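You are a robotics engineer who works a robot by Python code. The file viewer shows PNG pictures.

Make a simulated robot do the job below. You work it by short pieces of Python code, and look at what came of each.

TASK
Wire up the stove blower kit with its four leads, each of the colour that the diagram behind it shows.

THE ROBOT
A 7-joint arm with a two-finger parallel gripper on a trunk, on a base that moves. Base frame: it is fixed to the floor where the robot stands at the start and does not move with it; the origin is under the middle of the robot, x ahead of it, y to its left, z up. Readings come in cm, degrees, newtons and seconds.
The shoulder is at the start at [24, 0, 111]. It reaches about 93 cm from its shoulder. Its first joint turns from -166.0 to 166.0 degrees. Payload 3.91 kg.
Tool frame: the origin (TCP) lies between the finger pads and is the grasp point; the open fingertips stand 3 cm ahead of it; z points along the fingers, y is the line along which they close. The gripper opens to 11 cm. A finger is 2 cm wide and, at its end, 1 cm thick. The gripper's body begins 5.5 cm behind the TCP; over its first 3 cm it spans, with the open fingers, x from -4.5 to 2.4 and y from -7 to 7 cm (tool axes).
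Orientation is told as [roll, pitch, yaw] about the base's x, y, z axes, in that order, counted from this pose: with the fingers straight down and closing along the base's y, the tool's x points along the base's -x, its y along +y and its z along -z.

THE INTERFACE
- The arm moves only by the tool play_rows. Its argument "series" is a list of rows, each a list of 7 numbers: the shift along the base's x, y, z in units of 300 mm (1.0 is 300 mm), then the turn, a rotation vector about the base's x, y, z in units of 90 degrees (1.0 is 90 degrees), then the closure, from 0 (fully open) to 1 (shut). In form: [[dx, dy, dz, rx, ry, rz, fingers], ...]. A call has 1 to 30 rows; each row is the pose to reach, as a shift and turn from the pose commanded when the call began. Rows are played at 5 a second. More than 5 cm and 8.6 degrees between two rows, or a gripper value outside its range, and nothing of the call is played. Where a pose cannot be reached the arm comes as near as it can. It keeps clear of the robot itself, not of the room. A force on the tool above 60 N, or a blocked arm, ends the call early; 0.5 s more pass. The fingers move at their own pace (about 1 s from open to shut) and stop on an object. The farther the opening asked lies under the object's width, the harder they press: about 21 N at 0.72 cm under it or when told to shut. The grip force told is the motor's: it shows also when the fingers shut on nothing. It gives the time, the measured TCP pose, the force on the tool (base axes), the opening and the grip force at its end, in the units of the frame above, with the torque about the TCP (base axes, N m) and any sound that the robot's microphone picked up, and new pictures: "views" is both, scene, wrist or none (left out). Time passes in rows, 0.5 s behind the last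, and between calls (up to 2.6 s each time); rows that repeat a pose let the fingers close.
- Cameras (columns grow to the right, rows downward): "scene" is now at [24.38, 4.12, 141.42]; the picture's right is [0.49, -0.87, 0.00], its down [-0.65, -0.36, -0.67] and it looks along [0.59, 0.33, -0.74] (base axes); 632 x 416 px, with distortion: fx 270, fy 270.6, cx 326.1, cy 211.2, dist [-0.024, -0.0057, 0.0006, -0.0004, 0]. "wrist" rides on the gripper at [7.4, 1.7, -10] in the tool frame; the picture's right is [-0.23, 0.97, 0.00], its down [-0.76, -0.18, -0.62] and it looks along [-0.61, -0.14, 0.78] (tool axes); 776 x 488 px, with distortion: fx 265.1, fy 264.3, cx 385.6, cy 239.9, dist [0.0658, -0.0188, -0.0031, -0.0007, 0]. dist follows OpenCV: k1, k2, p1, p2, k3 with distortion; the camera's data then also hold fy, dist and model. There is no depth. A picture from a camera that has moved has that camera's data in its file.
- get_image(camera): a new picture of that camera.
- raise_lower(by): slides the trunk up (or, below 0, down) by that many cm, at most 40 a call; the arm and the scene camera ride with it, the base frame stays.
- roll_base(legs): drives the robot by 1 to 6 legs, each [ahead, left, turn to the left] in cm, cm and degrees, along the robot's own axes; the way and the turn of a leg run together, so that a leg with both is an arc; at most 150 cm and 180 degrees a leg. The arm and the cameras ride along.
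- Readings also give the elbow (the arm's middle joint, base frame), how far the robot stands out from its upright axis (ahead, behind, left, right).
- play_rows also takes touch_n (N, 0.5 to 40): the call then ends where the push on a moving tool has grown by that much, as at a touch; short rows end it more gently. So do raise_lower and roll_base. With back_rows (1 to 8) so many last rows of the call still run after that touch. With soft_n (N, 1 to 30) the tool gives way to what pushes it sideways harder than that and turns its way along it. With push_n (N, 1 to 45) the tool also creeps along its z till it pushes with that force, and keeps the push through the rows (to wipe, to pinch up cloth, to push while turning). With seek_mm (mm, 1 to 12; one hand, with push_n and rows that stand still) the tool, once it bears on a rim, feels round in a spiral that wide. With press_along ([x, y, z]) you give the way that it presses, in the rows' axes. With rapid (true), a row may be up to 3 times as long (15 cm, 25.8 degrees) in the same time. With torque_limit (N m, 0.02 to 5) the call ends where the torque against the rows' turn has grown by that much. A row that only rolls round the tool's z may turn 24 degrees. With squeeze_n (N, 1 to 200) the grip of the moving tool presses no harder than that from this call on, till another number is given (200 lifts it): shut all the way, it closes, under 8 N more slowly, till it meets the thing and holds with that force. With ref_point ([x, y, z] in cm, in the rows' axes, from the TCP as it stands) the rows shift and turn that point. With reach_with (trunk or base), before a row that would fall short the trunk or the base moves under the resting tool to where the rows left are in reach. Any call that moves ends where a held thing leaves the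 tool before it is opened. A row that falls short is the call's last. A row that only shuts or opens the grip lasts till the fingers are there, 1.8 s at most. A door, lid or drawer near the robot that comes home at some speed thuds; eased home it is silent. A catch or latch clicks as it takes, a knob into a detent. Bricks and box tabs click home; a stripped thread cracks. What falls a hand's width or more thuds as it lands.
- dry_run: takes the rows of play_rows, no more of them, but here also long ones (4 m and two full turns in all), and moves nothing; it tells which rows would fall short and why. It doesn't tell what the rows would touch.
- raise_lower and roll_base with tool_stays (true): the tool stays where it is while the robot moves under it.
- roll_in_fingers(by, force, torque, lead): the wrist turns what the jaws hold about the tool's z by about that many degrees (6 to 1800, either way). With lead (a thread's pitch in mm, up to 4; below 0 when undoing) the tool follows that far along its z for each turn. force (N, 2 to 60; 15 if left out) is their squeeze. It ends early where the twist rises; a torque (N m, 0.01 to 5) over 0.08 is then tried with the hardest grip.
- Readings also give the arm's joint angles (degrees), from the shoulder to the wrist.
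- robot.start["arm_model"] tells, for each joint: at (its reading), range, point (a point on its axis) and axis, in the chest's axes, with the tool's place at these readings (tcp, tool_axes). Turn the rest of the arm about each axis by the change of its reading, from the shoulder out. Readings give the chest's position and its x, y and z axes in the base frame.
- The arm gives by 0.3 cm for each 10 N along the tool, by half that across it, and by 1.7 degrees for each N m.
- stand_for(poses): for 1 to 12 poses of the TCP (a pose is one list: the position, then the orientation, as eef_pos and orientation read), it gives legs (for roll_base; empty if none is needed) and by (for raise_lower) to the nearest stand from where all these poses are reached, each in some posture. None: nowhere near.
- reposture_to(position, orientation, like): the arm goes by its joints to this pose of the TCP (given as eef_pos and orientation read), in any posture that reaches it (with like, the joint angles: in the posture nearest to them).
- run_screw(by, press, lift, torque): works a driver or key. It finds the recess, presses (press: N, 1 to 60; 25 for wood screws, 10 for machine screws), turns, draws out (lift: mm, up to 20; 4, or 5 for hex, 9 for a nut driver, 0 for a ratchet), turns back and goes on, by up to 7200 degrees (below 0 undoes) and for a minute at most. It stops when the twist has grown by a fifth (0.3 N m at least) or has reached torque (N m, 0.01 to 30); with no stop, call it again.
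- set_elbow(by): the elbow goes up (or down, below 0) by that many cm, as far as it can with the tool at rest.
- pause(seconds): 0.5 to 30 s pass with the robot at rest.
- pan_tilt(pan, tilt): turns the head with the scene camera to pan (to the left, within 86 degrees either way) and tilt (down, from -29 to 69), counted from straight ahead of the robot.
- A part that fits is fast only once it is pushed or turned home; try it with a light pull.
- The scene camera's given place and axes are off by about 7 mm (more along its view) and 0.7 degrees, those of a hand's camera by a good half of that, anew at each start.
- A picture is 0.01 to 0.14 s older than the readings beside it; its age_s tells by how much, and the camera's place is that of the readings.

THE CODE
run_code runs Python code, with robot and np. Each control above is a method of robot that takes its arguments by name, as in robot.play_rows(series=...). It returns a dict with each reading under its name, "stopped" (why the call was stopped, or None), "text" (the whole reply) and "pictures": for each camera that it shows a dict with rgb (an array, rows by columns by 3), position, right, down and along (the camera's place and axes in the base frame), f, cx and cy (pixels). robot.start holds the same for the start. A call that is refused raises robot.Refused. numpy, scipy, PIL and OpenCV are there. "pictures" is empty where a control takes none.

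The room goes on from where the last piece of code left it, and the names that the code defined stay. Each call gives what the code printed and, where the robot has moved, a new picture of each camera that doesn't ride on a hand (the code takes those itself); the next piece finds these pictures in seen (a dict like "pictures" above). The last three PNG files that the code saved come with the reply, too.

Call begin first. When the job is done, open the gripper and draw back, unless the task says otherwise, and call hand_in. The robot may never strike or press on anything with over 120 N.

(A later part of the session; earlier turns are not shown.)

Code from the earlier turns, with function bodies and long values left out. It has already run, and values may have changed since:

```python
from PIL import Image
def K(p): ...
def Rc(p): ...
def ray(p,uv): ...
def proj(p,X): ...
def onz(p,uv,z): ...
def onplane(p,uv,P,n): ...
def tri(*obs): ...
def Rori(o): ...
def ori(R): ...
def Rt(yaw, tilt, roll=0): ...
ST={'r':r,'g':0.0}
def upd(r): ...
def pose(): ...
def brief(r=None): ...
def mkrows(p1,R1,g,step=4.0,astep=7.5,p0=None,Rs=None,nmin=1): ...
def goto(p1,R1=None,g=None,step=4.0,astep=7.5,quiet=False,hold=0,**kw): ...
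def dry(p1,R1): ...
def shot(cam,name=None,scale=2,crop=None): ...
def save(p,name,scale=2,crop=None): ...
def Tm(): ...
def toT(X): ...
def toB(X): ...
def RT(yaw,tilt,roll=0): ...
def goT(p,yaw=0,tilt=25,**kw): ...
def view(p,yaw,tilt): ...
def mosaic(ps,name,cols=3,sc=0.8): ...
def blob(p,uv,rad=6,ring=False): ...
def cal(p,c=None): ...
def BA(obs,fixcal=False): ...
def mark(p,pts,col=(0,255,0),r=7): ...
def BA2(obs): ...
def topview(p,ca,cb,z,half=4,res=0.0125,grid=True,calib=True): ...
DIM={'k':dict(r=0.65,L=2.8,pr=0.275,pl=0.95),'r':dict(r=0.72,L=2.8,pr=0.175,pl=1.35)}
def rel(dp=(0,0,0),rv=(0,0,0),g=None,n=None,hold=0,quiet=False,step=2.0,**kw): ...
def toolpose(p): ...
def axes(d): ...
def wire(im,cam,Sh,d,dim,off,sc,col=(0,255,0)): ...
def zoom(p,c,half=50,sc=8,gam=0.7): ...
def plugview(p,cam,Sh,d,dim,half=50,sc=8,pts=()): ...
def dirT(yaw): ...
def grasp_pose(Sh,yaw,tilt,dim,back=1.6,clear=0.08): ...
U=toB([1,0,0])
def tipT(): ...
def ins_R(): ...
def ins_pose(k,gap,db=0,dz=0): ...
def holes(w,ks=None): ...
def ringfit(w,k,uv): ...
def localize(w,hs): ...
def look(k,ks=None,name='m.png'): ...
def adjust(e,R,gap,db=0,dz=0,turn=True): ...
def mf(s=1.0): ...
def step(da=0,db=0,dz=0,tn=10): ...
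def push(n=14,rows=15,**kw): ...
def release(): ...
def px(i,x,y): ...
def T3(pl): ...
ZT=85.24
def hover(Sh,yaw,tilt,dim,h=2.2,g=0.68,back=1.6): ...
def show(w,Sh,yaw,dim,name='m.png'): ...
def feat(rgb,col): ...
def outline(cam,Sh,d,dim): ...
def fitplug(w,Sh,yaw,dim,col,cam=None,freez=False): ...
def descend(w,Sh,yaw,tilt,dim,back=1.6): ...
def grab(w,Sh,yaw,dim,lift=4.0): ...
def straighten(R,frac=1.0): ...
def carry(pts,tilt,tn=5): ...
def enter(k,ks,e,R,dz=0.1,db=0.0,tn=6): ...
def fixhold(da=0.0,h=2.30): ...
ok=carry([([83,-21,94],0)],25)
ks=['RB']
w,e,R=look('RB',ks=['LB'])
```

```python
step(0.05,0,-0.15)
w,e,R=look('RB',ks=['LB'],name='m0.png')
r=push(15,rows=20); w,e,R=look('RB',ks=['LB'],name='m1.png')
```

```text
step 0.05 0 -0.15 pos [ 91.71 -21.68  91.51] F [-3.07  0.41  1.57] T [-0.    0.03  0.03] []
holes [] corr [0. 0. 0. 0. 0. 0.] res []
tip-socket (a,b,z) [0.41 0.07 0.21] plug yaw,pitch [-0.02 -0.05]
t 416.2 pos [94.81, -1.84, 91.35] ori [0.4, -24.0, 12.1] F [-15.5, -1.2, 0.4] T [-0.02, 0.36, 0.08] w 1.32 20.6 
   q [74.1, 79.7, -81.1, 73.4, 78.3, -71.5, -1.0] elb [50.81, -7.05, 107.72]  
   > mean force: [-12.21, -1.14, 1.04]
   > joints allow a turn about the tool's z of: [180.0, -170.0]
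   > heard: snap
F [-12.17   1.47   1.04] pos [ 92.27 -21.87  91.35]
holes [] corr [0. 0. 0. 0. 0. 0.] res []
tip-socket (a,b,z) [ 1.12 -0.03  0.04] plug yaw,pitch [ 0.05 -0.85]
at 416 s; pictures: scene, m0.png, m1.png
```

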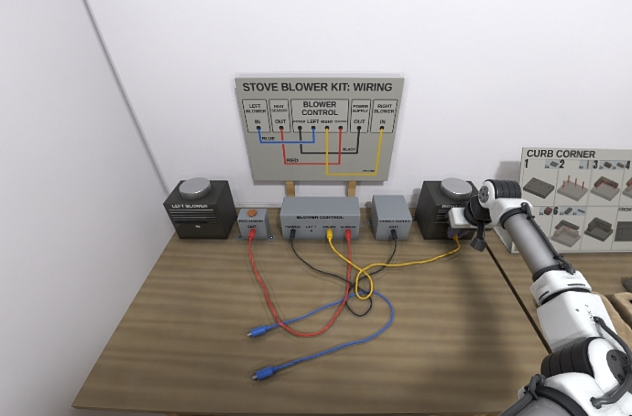

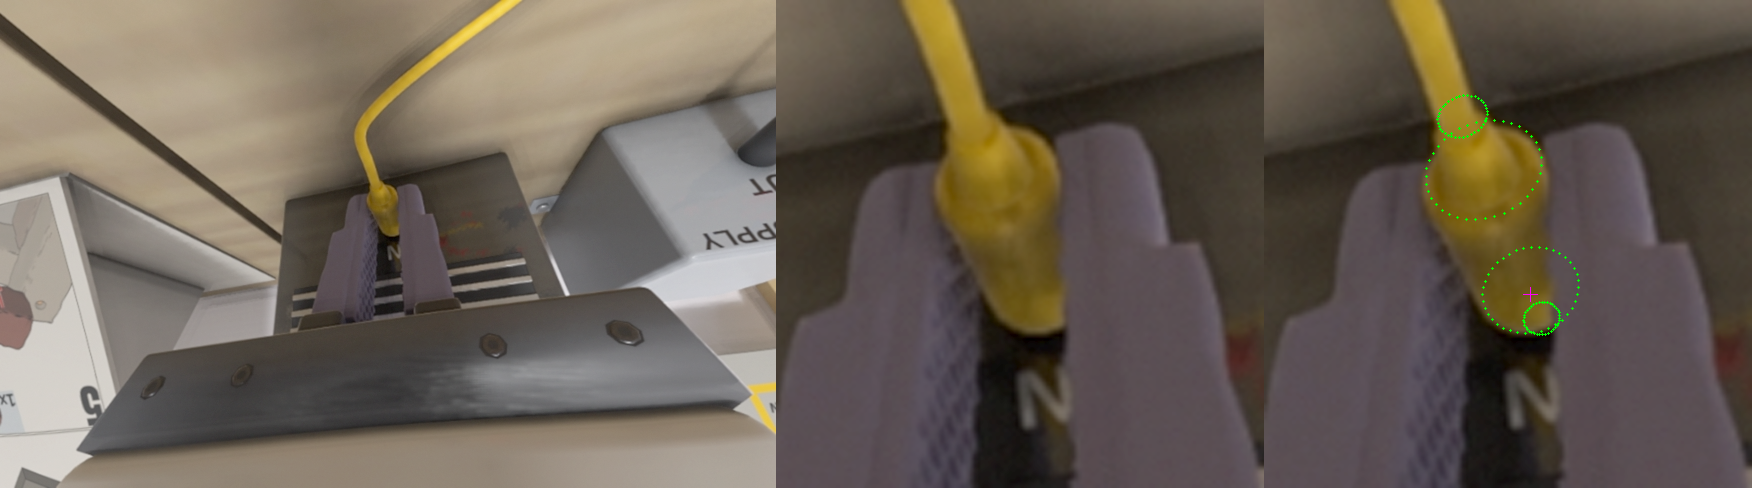

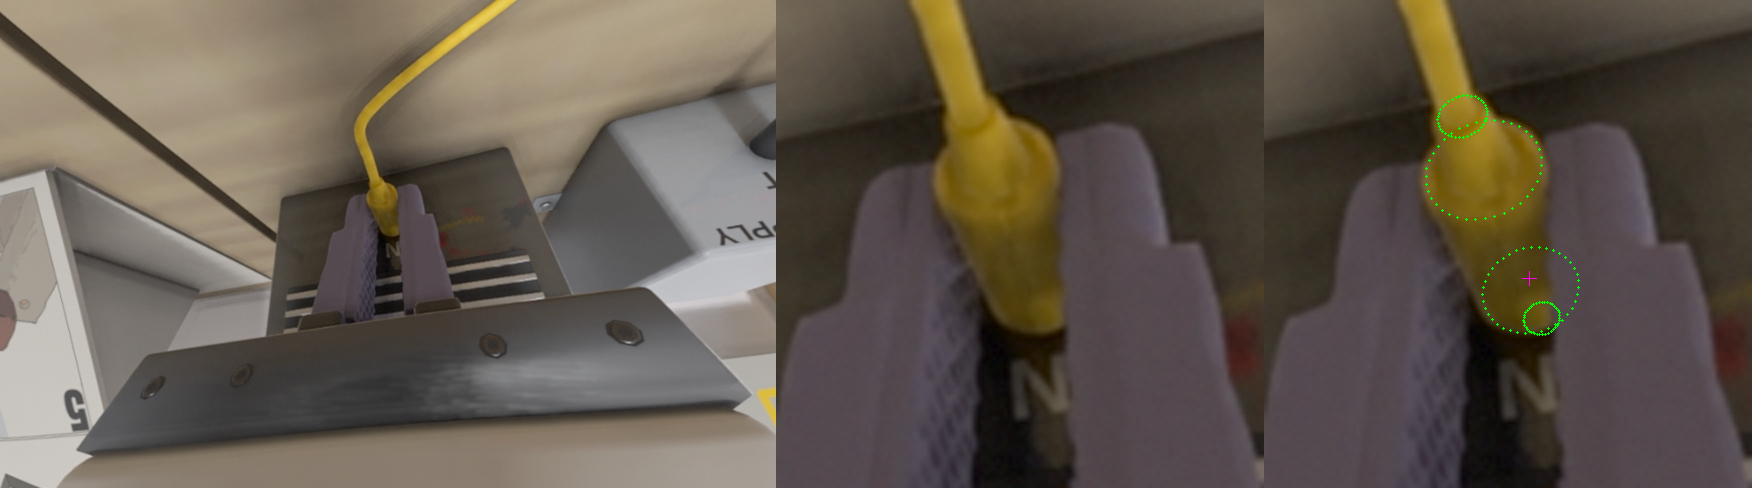

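```python
def release(back=2.0):
    F=mf(0.6); print('F before',F)
    for i in range(3):
        if F[0]>-3: break
        F=step(max(-0.4,F[0]*0.025),0,0,tn=30)
    rel(g=0.72,n=1,hold=3,quiet=True)
    r=rel(toB([-back,0,4.0]),step=0.8,hold=1,touch_n=6)
release()
goT([82,-18,101],0,15,quiet=True,hold=2)
wrb=shot('wrist')
goT([68,5,104],55,10,quiet=True)
goT([60,24,99],108,15,hold=3)
w=shot('wrist','w.png',1.5)
dim=DIM['b']; tilt=18
Sh,yaw=fitplug(w,toB([57.1,28.9,ZT+.7]),110,dim,'b')
b1=fitplug(w,toB([65.6,32.0,ZT+.7]),108,dim,'b')
Image.fromarray(topview(w,61,28,ZT+.7,half=10,res=0.02)).save('m.png')
```

```text
F before [-16.5    2.52   0.25]
step -0.4 0 0 pos [ 92.25 -21.85  91.32] F [-5.84  0.87 -0.33] T [0.01 0.15 0.06] []
step -0.1459773627515615 0 0 pos [ 92.25 -21.85  91.3 ] F [-0.29 -0.16 -0.72] T [-0.01  0.01  0.  ] []
t 423.2 pos [92.77, -2.18, 95.45] ori [0.2, -24.8, 12.1] F [0.8, -0.3, -0.4] T [-0.02, -0.01, -0.05] w 3.06 0.0 
   q [77.8, 81.4, -78.4, 79.5, 79.0, -74.8, 1.0] elb [48.71, -9.07, 108.61]  
   > joints allow a turn about the tool's z of: [250.0, -170.0]
t 428.7 pos [53.5, 36.13, 98.98] ori [0.4, -14.9, 120.4] F [0.2, -0.1, 0.0] T [0.02, 0.01, 0.02] w 3.06 0.1 
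   q [63.2, 83.3, -75.2, 145.2, 105.0, -90.5, -24.1] elb [56.19, -3.46, 109.74]  
   > mean force: [-0.26, 0.54, -0.33]
   > joints allow a turn about the tool's z of: [210.0, -150.0]
   T: [59.94 23.99 98.98]
fit [56.8  28.93 85.94] yaw 111.2 rms 0.58 bias -1.08
fit [65.3  31.78 85.94] yaw 111.3 rms 0.49 bias -0.88
at 429 s; pictures: scene, w.png, m.png
```

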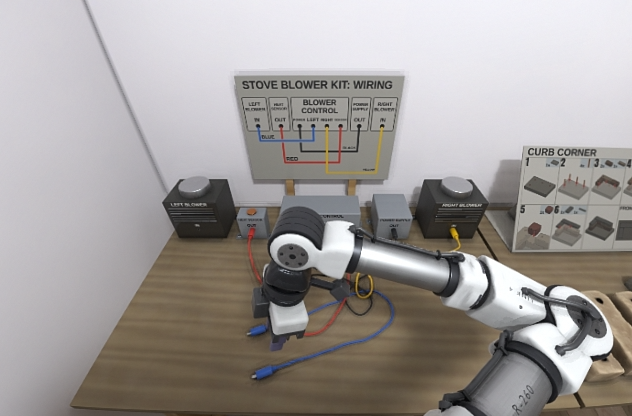

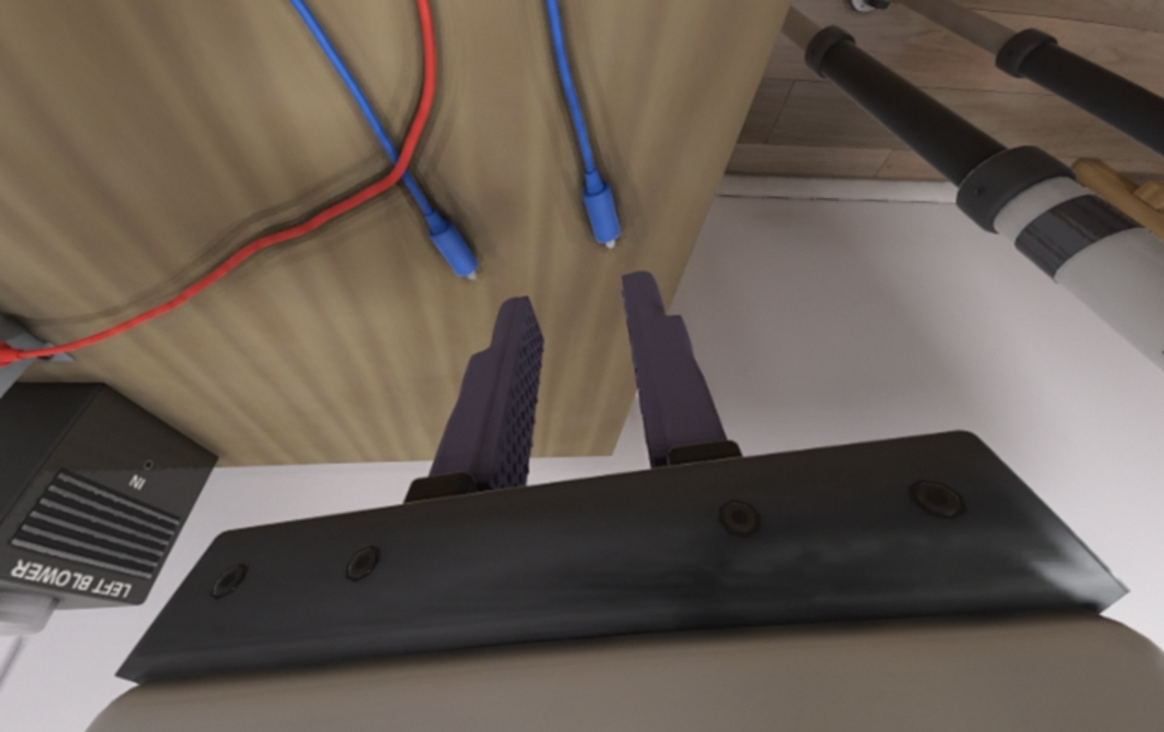

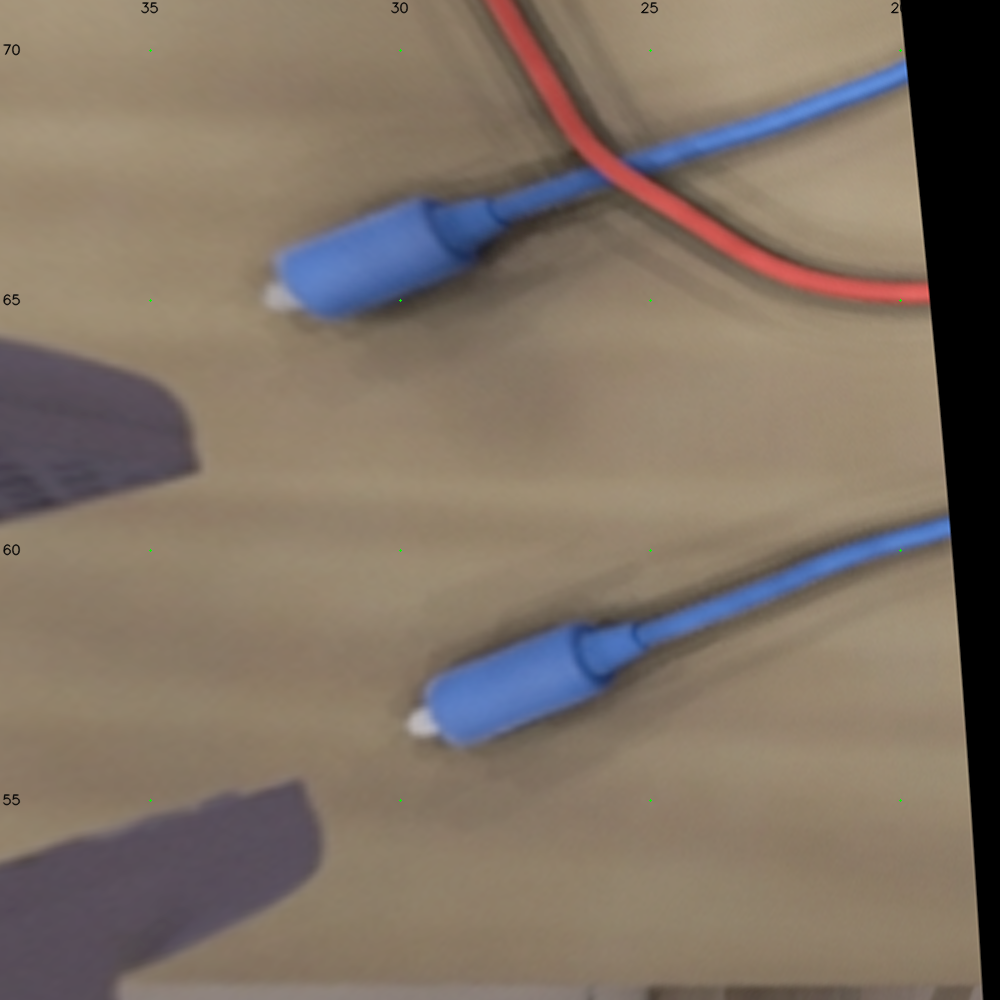

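```python
P,R=grasp_pose(Sh,yaw,tilt,dim)
dry(P+[0,0,8],R); dry(P,R); print(ST['r']['trunk travel left (down, up)'],toT(ST['r']['chest position']))
```

```text
would fall short: row 1 (row 1: joint 4 at its end (1 is at the shoulder); short by 1.8 cm and 2.0 degrees; the last pose is in reach with the trunk moved by -5.0 cm; with reach_with the robot looks for a place from which the rows are in reach)
would fall short: row 2 (row 2: joint 4 at its end (1 is at the shoulder); short by 5.8 cm and 2.0 degrees; the last pose is in reach with the trunk moved by -15.0 cm; with reach_with the robot looks for a place from which the rows are in reach)
[-64.9, 3.4] [ 24.5   14.98 112.85]
at 429 s; pictures: scene
```

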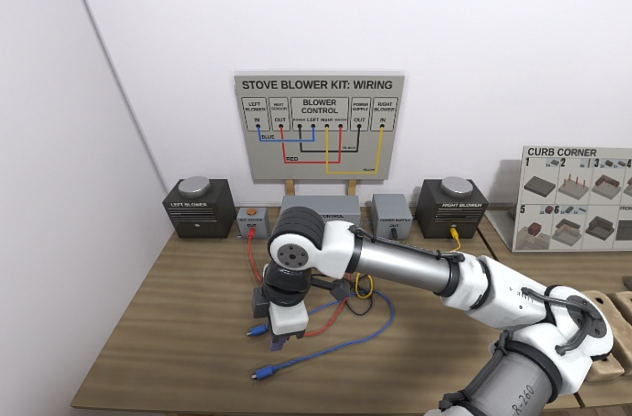

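```python
r=upd(robot.roll_base(legs=[[-8,0,0]],tool_stays=True)); brief(r); print(r['robot x, y, heading'])
dry(P,R)
w=shot('wrist'); Sh,yaw=fitplug(w,Sh,yaw,dim,'b')
w=hover(Sh,yaw,tilt,dim)
Sh,yaw=fitplug(w,Sh,yaw,dim,'b'); Sh=Sh+0.05*dirT(yaw); show(w,Sh,yaw,dim,'m0.png')
```

```text
t 431.0 pos [53.7, 36.27, 99.09] ori [0.4, -14.8, 120.3] F [-0.3, -1.5, 0.2] T [0.02, 0.03, -0.04] w 3.06 0.0 
   q [58.2, 83.6, -76.6, 131.2, 102.7, -92.1, -33.1] elb [50.76, -2.7, 109.74]  
[-0.88, 14.85, 13.4]
every row is in reach
fit [56.75 28.89 85.94] yaw 112.1 rms 0.48 bias -0.87
t 435.1 pos [50.8, 38.74, 90.38] ori [0.0, -18.2, 124.2] F [0.2, -0.5, 0.4] T [-0.02, 0.0, -0.02] w 3.55 0.0 
   q [58.2, 75.9, -89.4, 134.4, 90.7, -85.5, -35.2] elb [49.98, -2.3, 104.1]  
   > mean force: [-0.17, -0.1, -0.08]
   > joints allow a turn about the tool's z of: [210.0, -130.0]
fit [56.77 29.04 85.94] yaw 110.9 rms 0.59 bias -1.07
at 435 s; pictures: scene, m.png, m0.png
```

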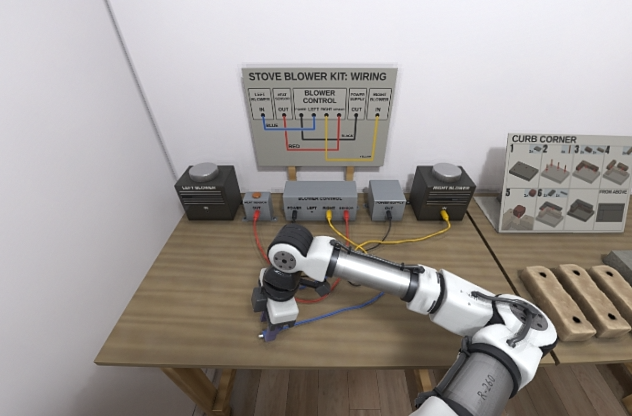

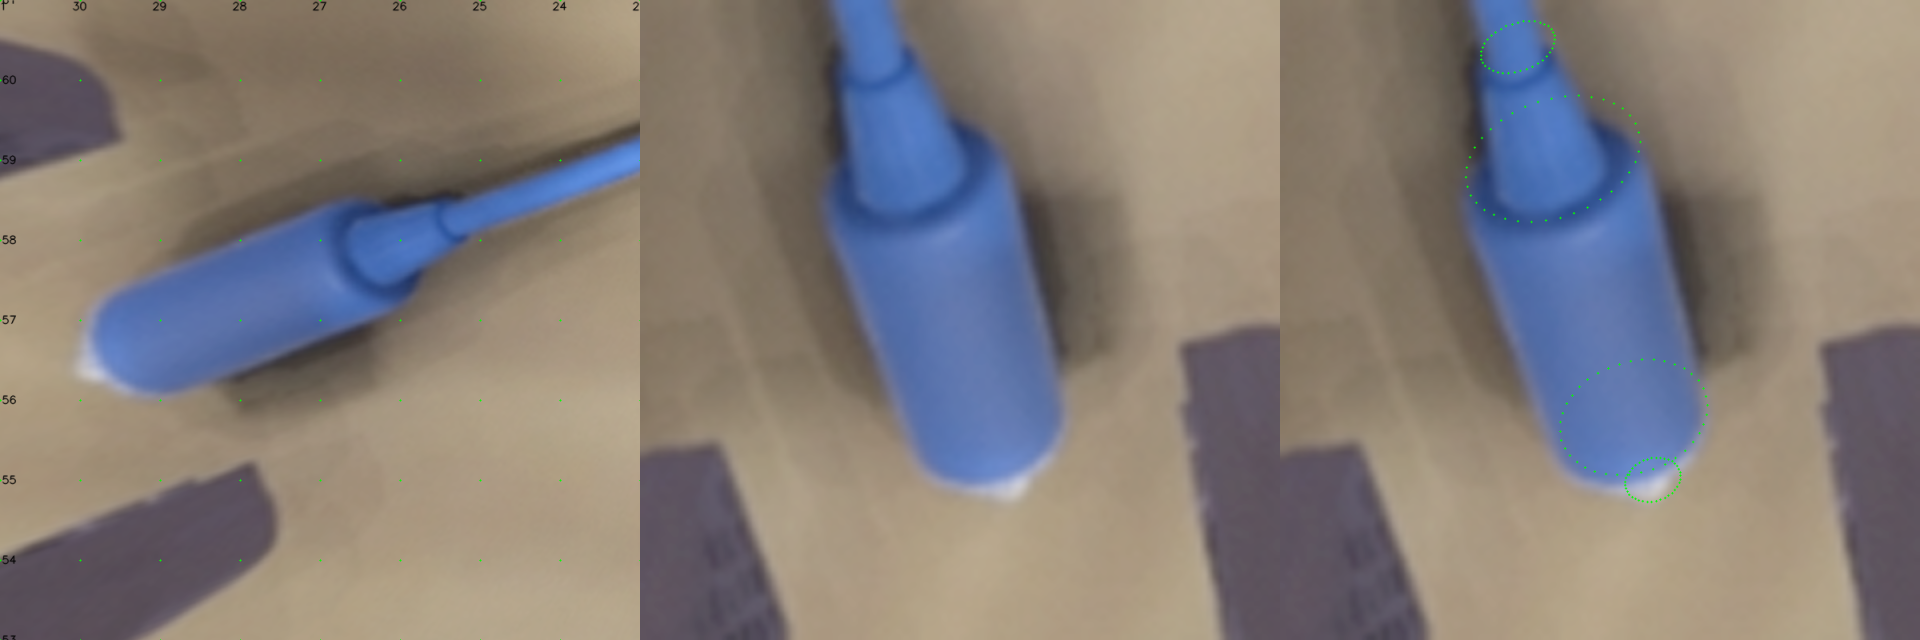

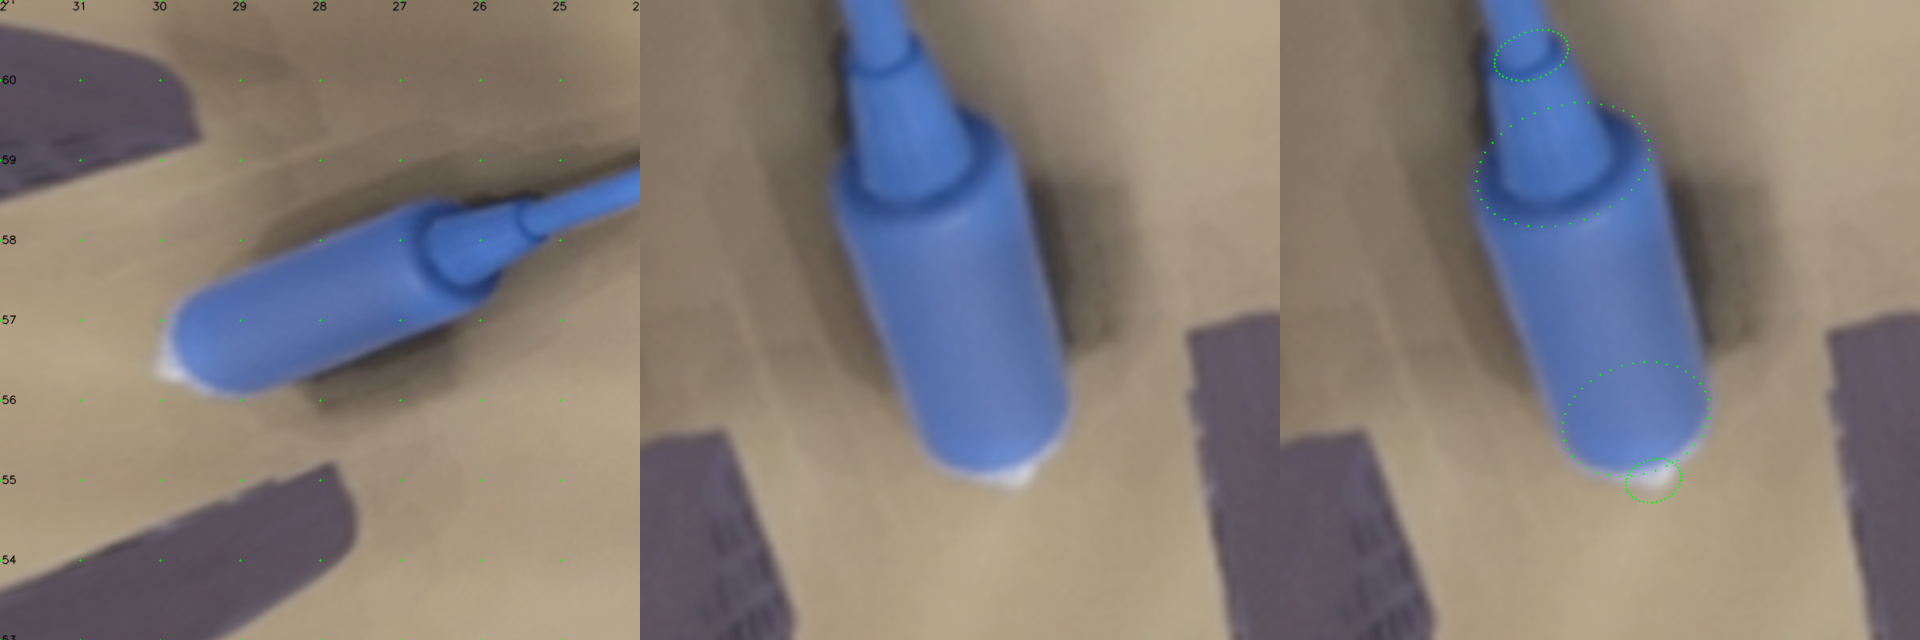

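```python
r=upd(robot.set_elbow(by=6)); w=shot('wrist'); Sh,yaw=fitplug(w,Sh,yaw,dim,'b'); Sh=Sh+0.03*dirT(yaw)
w=descend(w,Sh,yaw,tilt,dim)
Sh,yaw=fitplug(w,Sh,yaw,dim,'b'); Sh=Sh+0.03*dirT(yaw); show(w,Sh,yaw,dim,'m1.png')
p,Rw=toolpose(w); t_=Rw.T@(Sh-p); print(t_)
if abs(t_[1]-0.31)<0.5 and p[2]<88.35 and abs(t_[0]+1.35)<0.35: wg,wl=grab(w,Sh,yaw,dim)
```

```text
fit [56.78 29.02 85.94] yaw 110.9 rms 0.59 bias -1.05
shift [ 0.07 -0.11 -1.75] turn [-0.09 -0.03 -1.06]
t 439.1 pos [50.9, 38.55, 88.22] ori [-0.1, -18.0, 123.7] F [-0.3, -0.1, -0.7] T [0.0, -0.03, 0.01] w 3.55 0.0 
   q [58.1, 85.8, -96.2, 134.0, 93.1, -73.6, -35.8] elb [50.43, -2.55, 108.95] STOP: stopped in row 7: the force on the tool changed by as much as was asked; the commanded pose now lies on the row's line, as far along as the tool got
   > joints allow a turn about the tool's z of: [220.0, -130.0]
   > stopped in row 7: the force on the tool changed by as much as was asked; the commanded pose now lies on the row's line, as far along as the tool got
tool [57.96 27.18 88.1 ] reading [57.91 26.9  88.22] wanted [57.81 27.19 88.13]
fit [56.86 28.89 85.94] yaw 111.6 rms 0.58 bias -0.87
[-1.26  0.4   2.68]
in tool [-1.26  0.4   2.68] [-0.95  0.    0.31]
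t 442.2 pos [50.9, 38.56, 88.22] ori [0.0, -18.0, 123.4] F [-0.5, 0.0, -1.1] T [-0.02, -0.04, 0.01] w 1.36 21.2 
   q [58.1, 85.8, -96.2, 134.1, 93.1, -73.6, -35.5] elb [50.43, -2.55, 108.95]  
   > mean force: [0.24, 0.3, 0.01]
   > joints allow a turn about the tool's z of: [220.0, -130.0]
t 443.7 pos [50.96, 38.61, 92.19] ori [0.0, -18.0, 123.4] F [0.1, 0.1, -1.1] T [0.02, 0.01, 0.0] w 1.36 20.8 
   q [58.1, 87.9, -89.8, 134.5, 98.8, -76.7, -34.8] elb [50.97, -2.58, 110.77]  
   > mean force: [-0.3, 0.07, 0.29]
   > joints allow a turn about the tool's z of: [220.0, -130.0]
at 444 s; pictures: scene, m1.png, m.png
```

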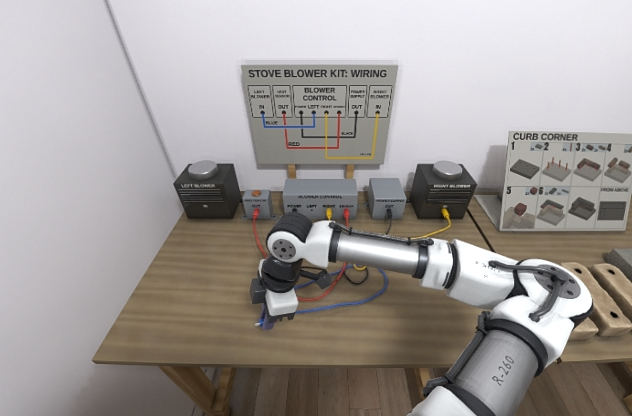

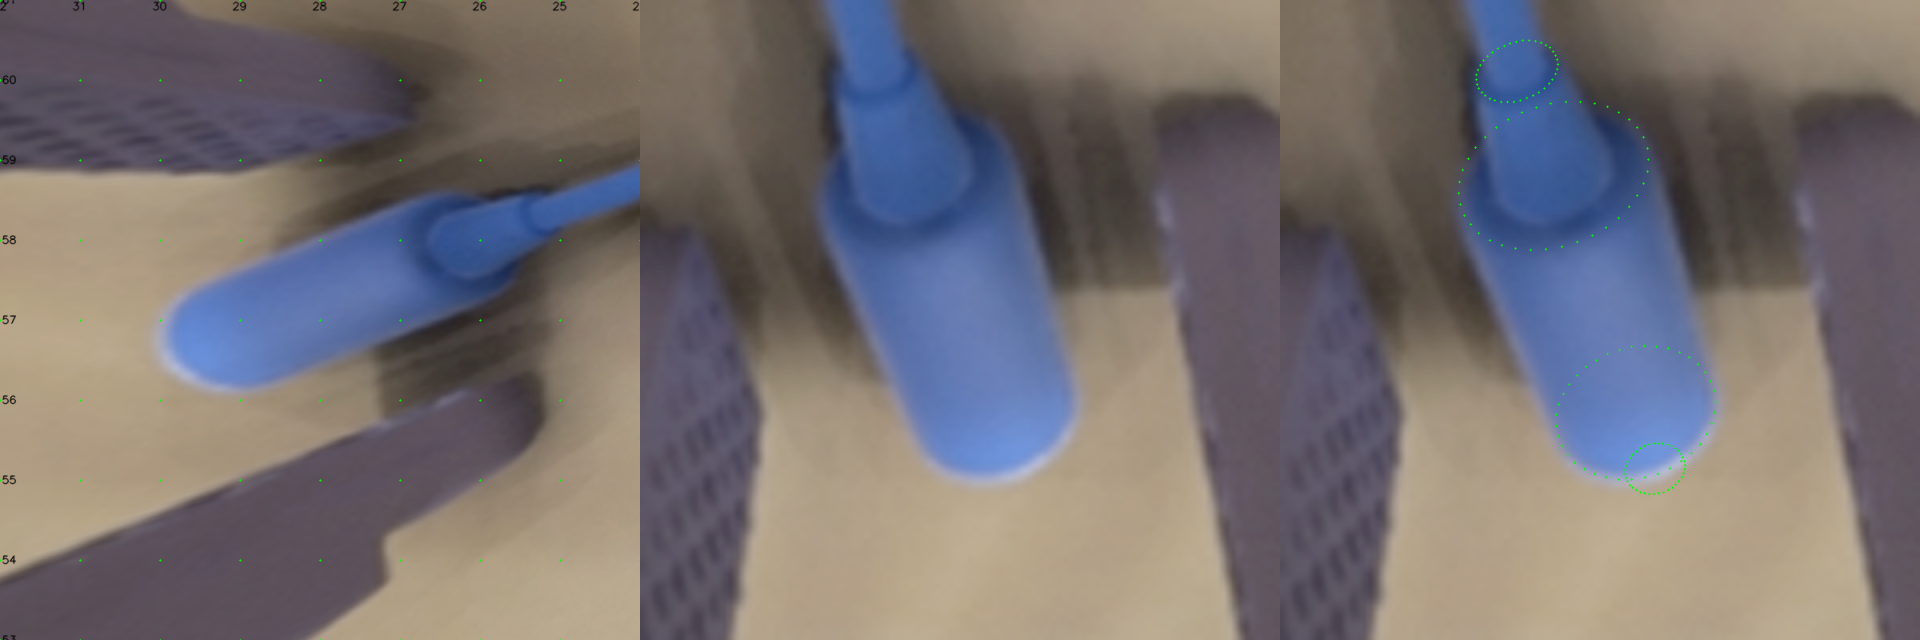

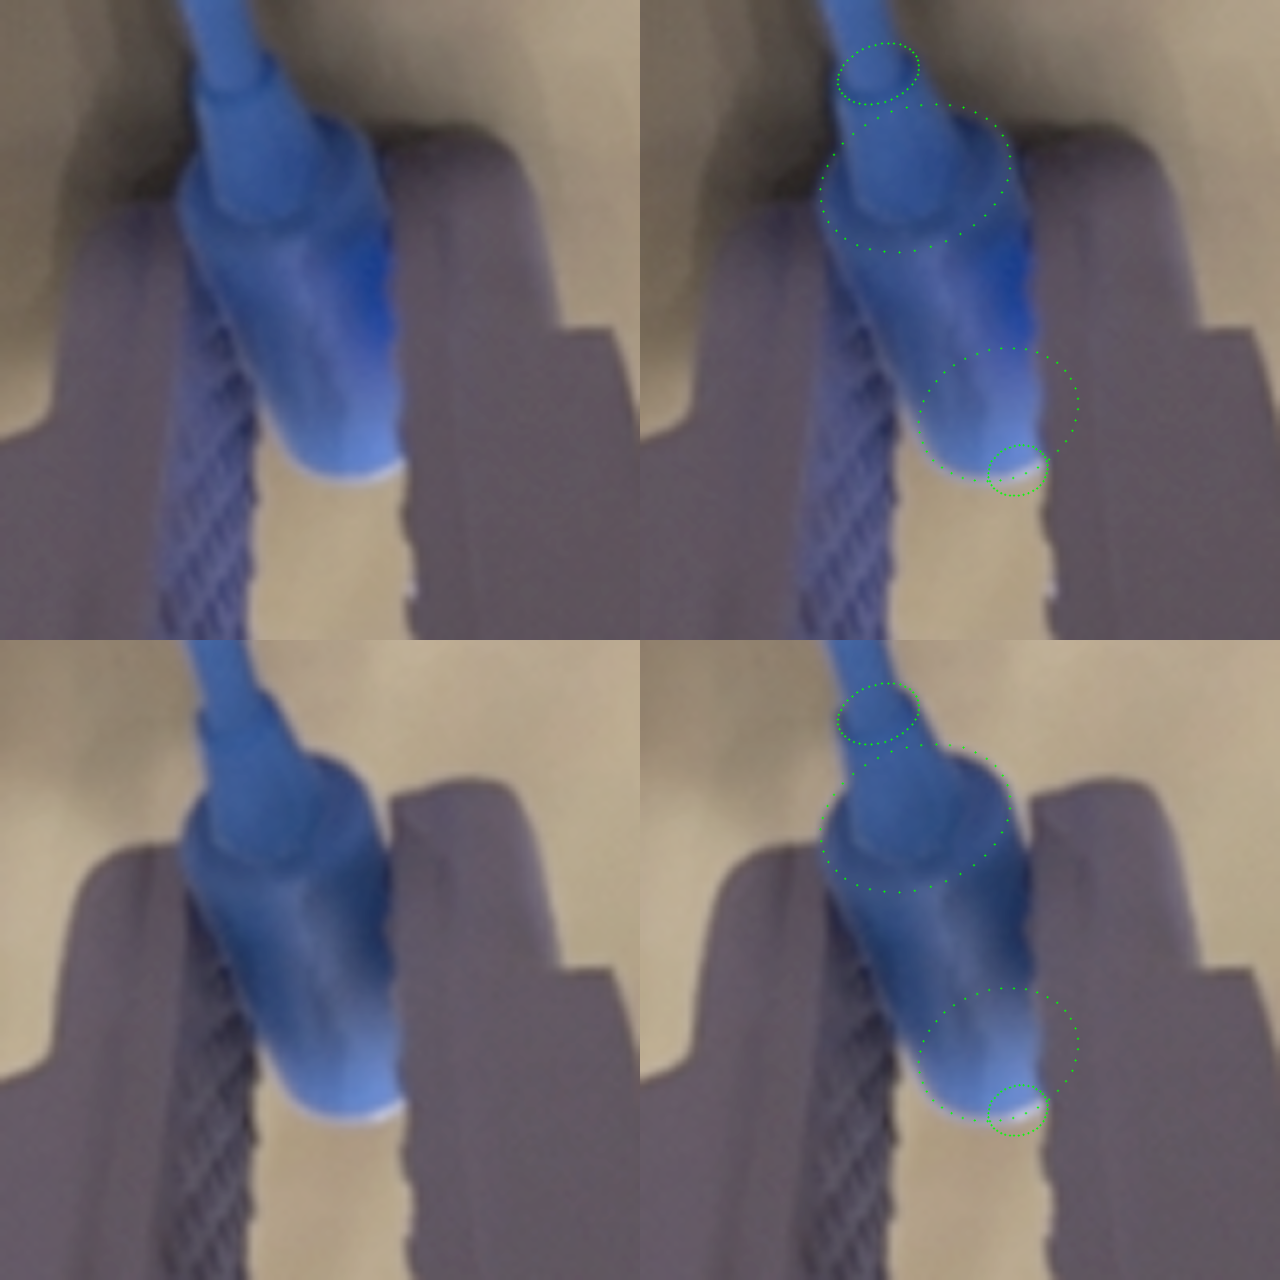

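```python
fixhold(0.0,2.29)
ok=carry([([62,25,97],100),([73,22,97],45),([84,20.8,95],0)],18)
ks=['L']
if ok:
    P,R=ins_pose('L',3.0,0.8,-0.2)
    goto(P,R,step=1.0,astep=4,hold=3,touch_n=5)
    w,e,R=look('L',ks=ks,name='m0.png')
    adjust(e,R,1.2,0.55,-0.2)
    w,e,R=look('L',ks=ks)
```

```text
hold [-1.39  0.28  2.86]
t 460.0 pos [82.14, 38.7, 91.12] ori [0.1, -18.4, 12.2] F [-0.3, -0.3, 0.2] T [-0.02, -0.01, 0.01] w 1.36 21.1 
   q [39.8, 94.5, -96.9, 89.9, 79.7, -71.8, 54.0] elb [56.43, 7.41, 114.75]  
   > mean force: [-0.09, -0.01, -0.4]
   > joints allow a turn about the tool's z of: [120.0, -220.0]
holes [] corr [0. 0. 0. 0. 0. 0.] res []
tip-socket (a,b,z) [-3.17  0.61 -0.19] plug yaw,pitch [-0.13  0.3 ]
holes ['L'] corr [-0.05  0.04 -0.   -0.01 -0.01  0.  ] res [-0.02  0.01]
tip-socket (a,b,z) [-1.11  0.64 -0.33] plug yaw,pitch [0.09 0.08]
at 462 s; pictures: scene, m0.png, m.png
```

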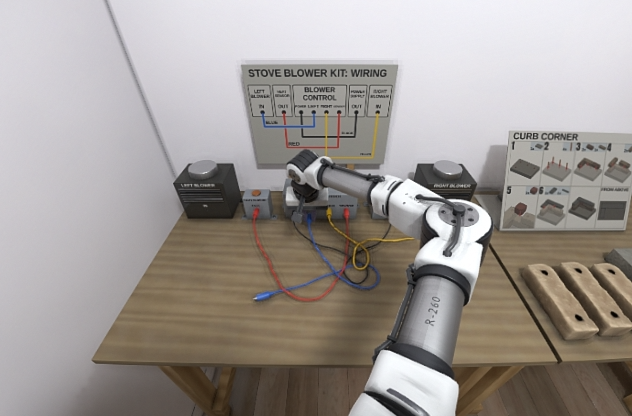

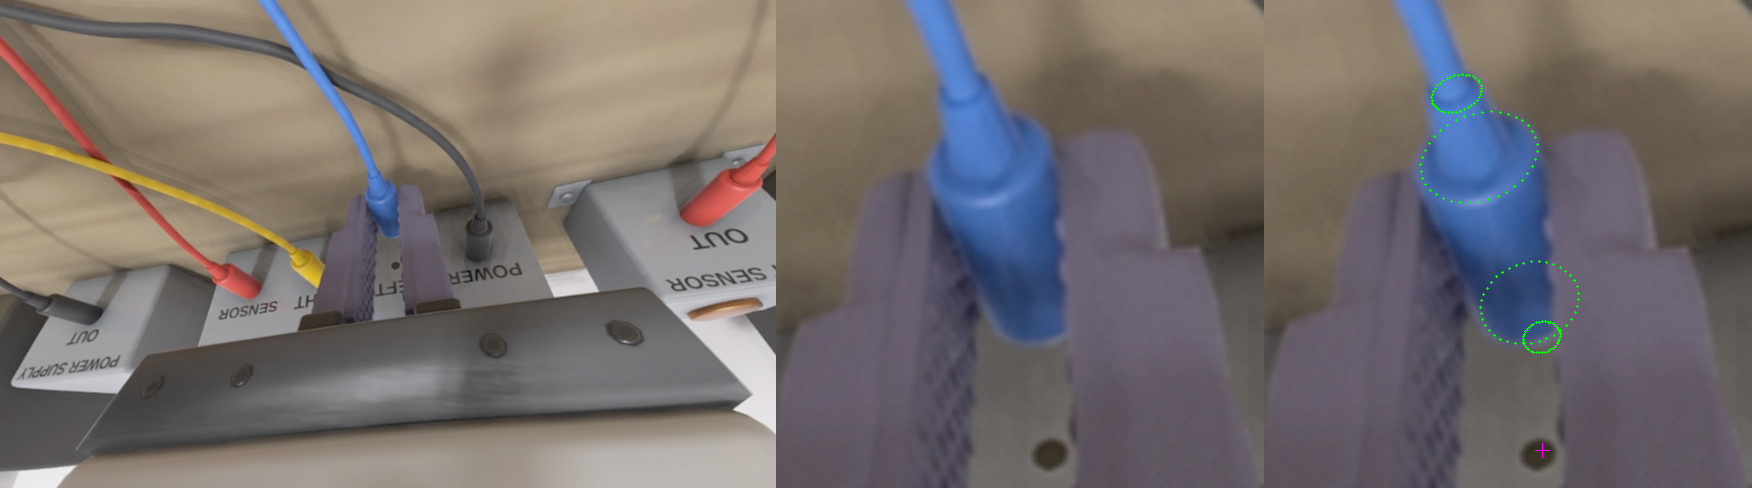

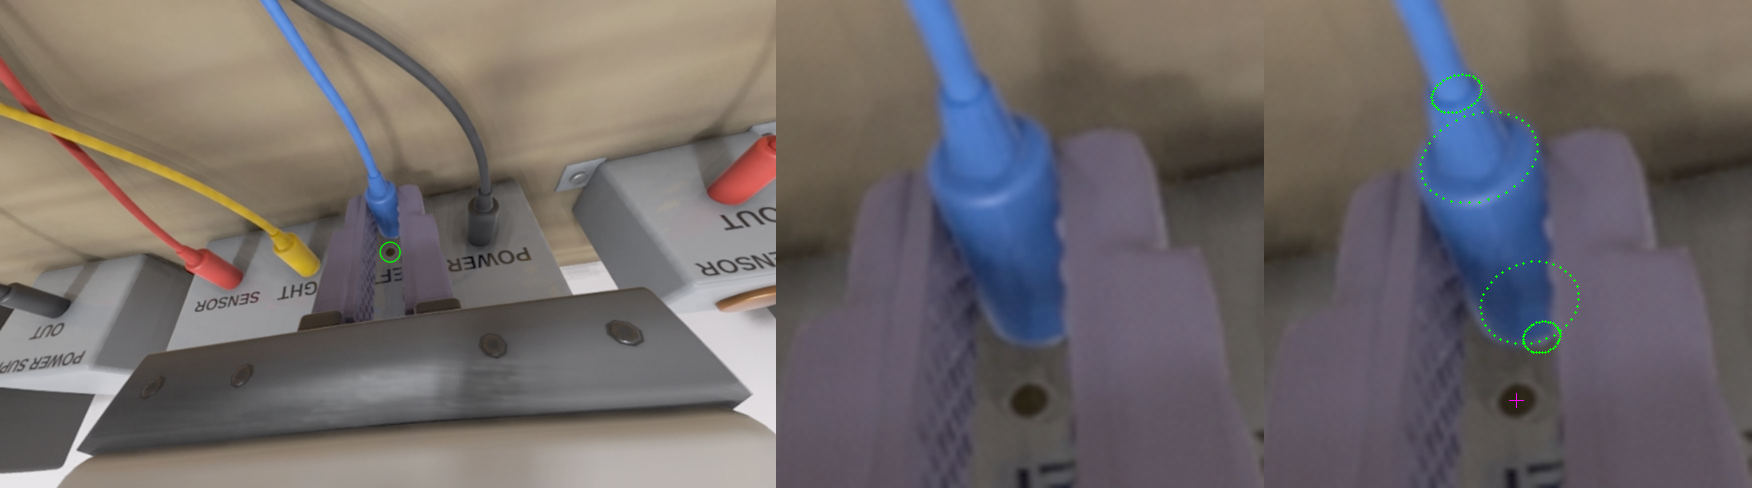

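```python
adjust(e,R,0.5,0.04,0.02)
w,e,R=look('L',ks=['LB'],name='m0.png')
r=rel(U*1.4,n=16,touch_n=6)
print(mf(0.6))
w,e,R=look('L',ks=['LB'])
if e[0]>0.28:
    r=push(15,rows=20); w,e,R=look('L',ks=['LB'],name='m1.png')
```

```text
holes [] corr [0. 0. 0. 0. 0. 0.] res []
tip-socket (a,b,z) [-0.52  0.05  0.14] plug yaw,pitch [0.19 0.11]
t 466.1 pos [85.74, 38.91, 91.54] ori [0.1, -17.6, 12.4] F [1.3, 0.4, 0.6] T [-0.01, 0.01, 0.0] w 1.35 21.1 
   q [35.9, 94.1, -96.5, 79.9, 82.3, -72.0, 47.1] elb [57.18, 9.68, 114.36] STOP: stopped in row 15: the force on the tool changed by as much as was asked; the commanded pose now lies on the row's line, as far along as the tool got
   > joints allow a turn about the tool's z of: [200.0, -220.0]
   > stopped in row 15: the force on the tool changed by as much as was asked; the commanded pose now lies on the row's line, as far along as the tool got
[ 0.25 -0.08 -0.61]
holes [] corr [0. 0. 0. 0. 0. 0.] res []
tip-socket (a,b,z) [0.58 0.08 0.1 ] plug yaw,pitch [ 0.05 -0.11]
t 470.8 pos [86.37, 39.13, 91.56] ori [-0.1, -17.0, 12.4] F [-14.4, -4.2, -2.6] T [-0.14, 0.39, -0.08] w 1.35 21.0 
   q [34.7, 93.7, -96.2, 77.4, 82.8, -72.7, 45.6] elb [57.75, 10.22, 113.72]  
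   > mean force: [-11.77, -3.68, -2.43]
   > joints allow a turn about the tool's z of: [130.0, -210.0]
   > heard: snap
F [-12.28  -1.11  -2.43] pos [92.7  19.96 91.56]
holes [] corr [0. 0. 0. 0. 0. 0.] res []
tip-socket (a,b,z) [ 1.06 -0.03  0.03] plug yaw,pitch [ 0.07 -0.98]
at 471 s; pictures: scene, m0.png, m.png, m1.png
```

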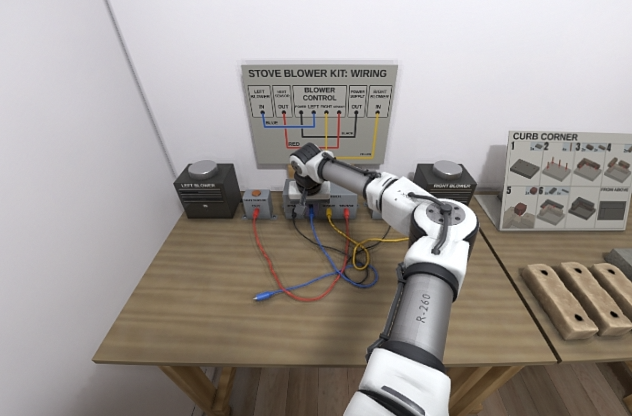

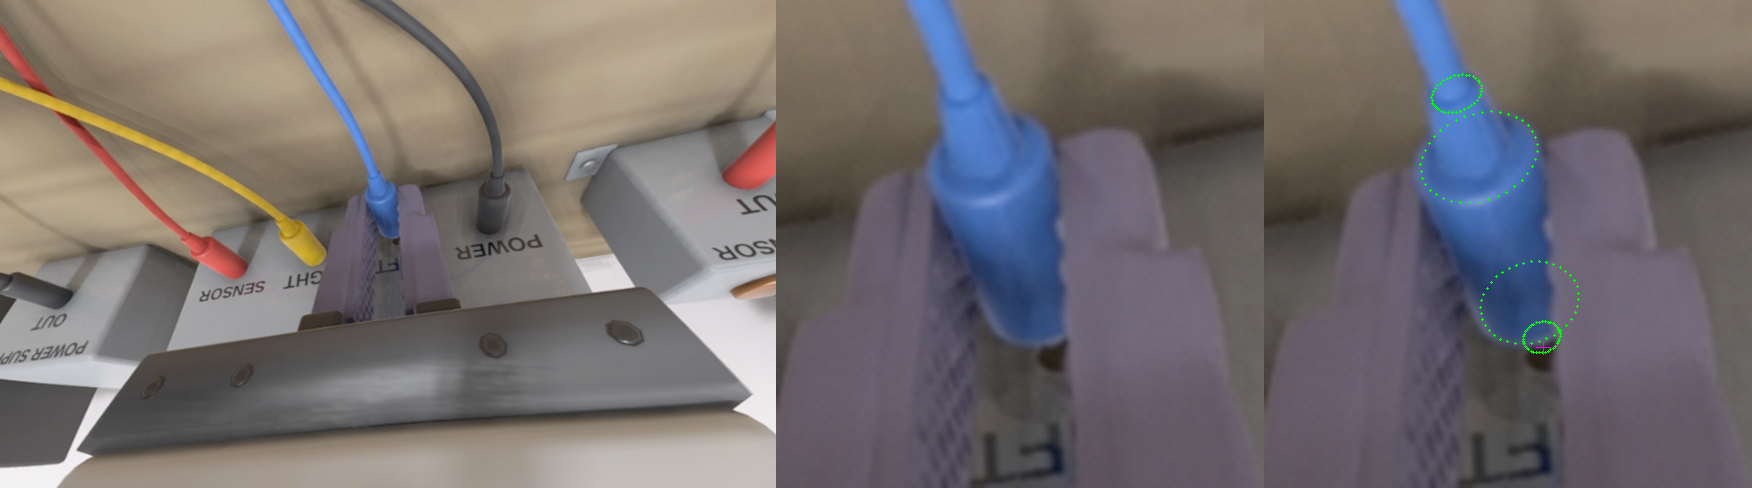

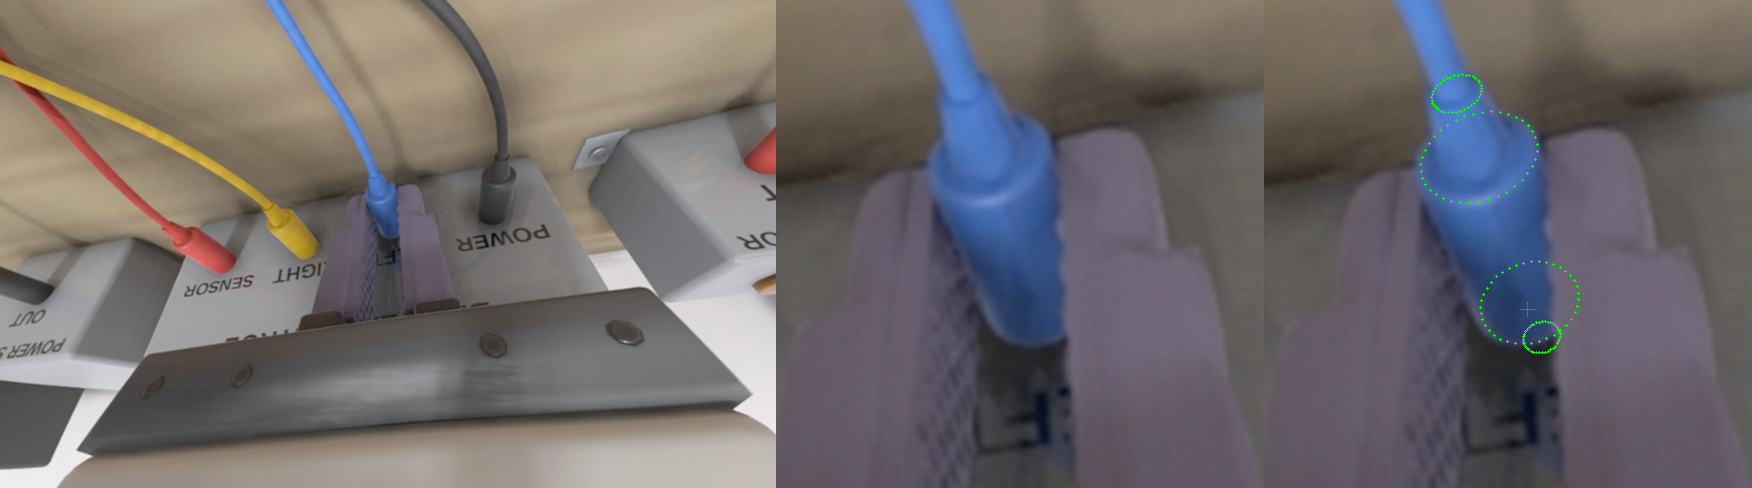

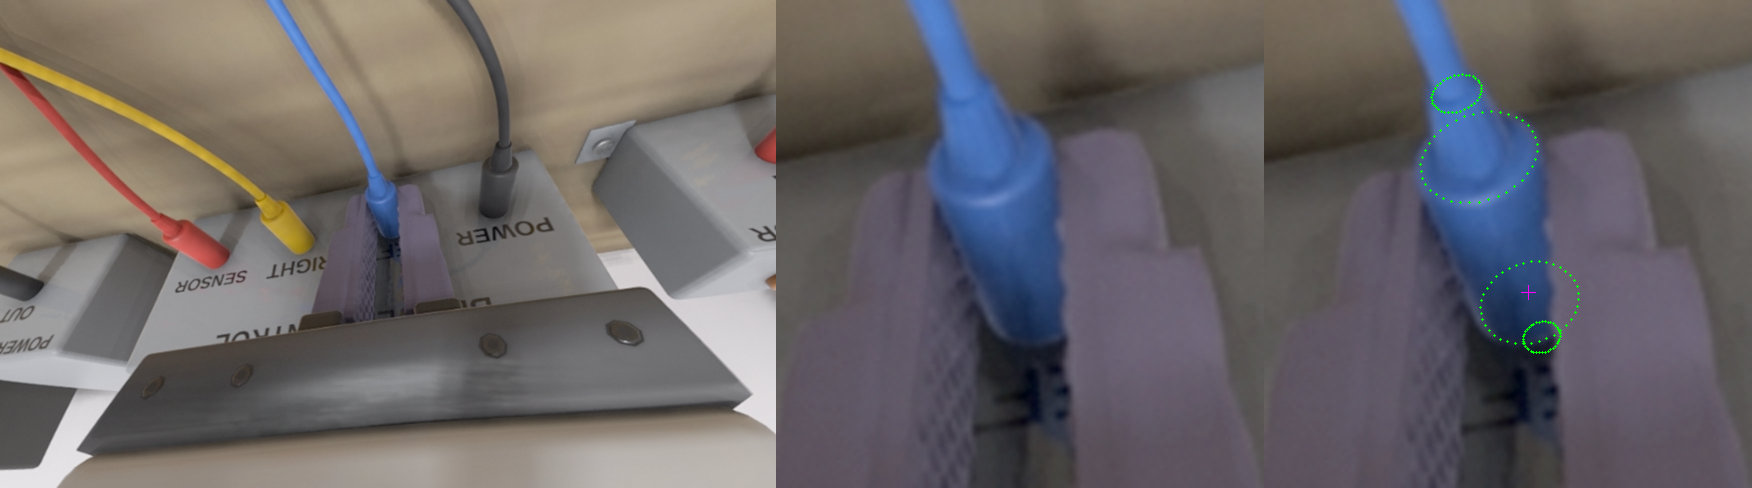

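```python
release(1.0)
goT([76,14,102],0,0,quiet=True,hold=2,g=0.0)
w=shot('wrist','w.png',1.5)
Image.fromarray(topview(w,75,15,ZT+.4,half=20,res=0.035)).save('m.png')
```

```text
F before [-14.85  -1.11  -2.51]
step -0.3712947943572702 0 0 pos [92.67 19.96 91.53] F [-3.82 -0.85 -1.11] T [-0.01  0.07 -0.01] []
step -0.09541741318618285 0 0 pos [92.66 19.96 91.53] F [-0.61 -0.45 -2.52] T [-0.01  0.11 -0.01] []
t 477.6 pos [85.43, 38.9, 95.53] ori [-0.1, -17.8, 12.4] F [0.4, 0.2, -0.2] T [-0.02, 0.0, 0.01] w 3.05 0.1 
   q [36.7, 96.4, -92.8, 81.2, 83.7, -75.8, 46.9] elb [56.87, 9.58, 115.74]  
   > joints allow a turn about the tool's z of: [160.0, -210.0]
at 479 s; pictures: scene, w.png, m.png
```

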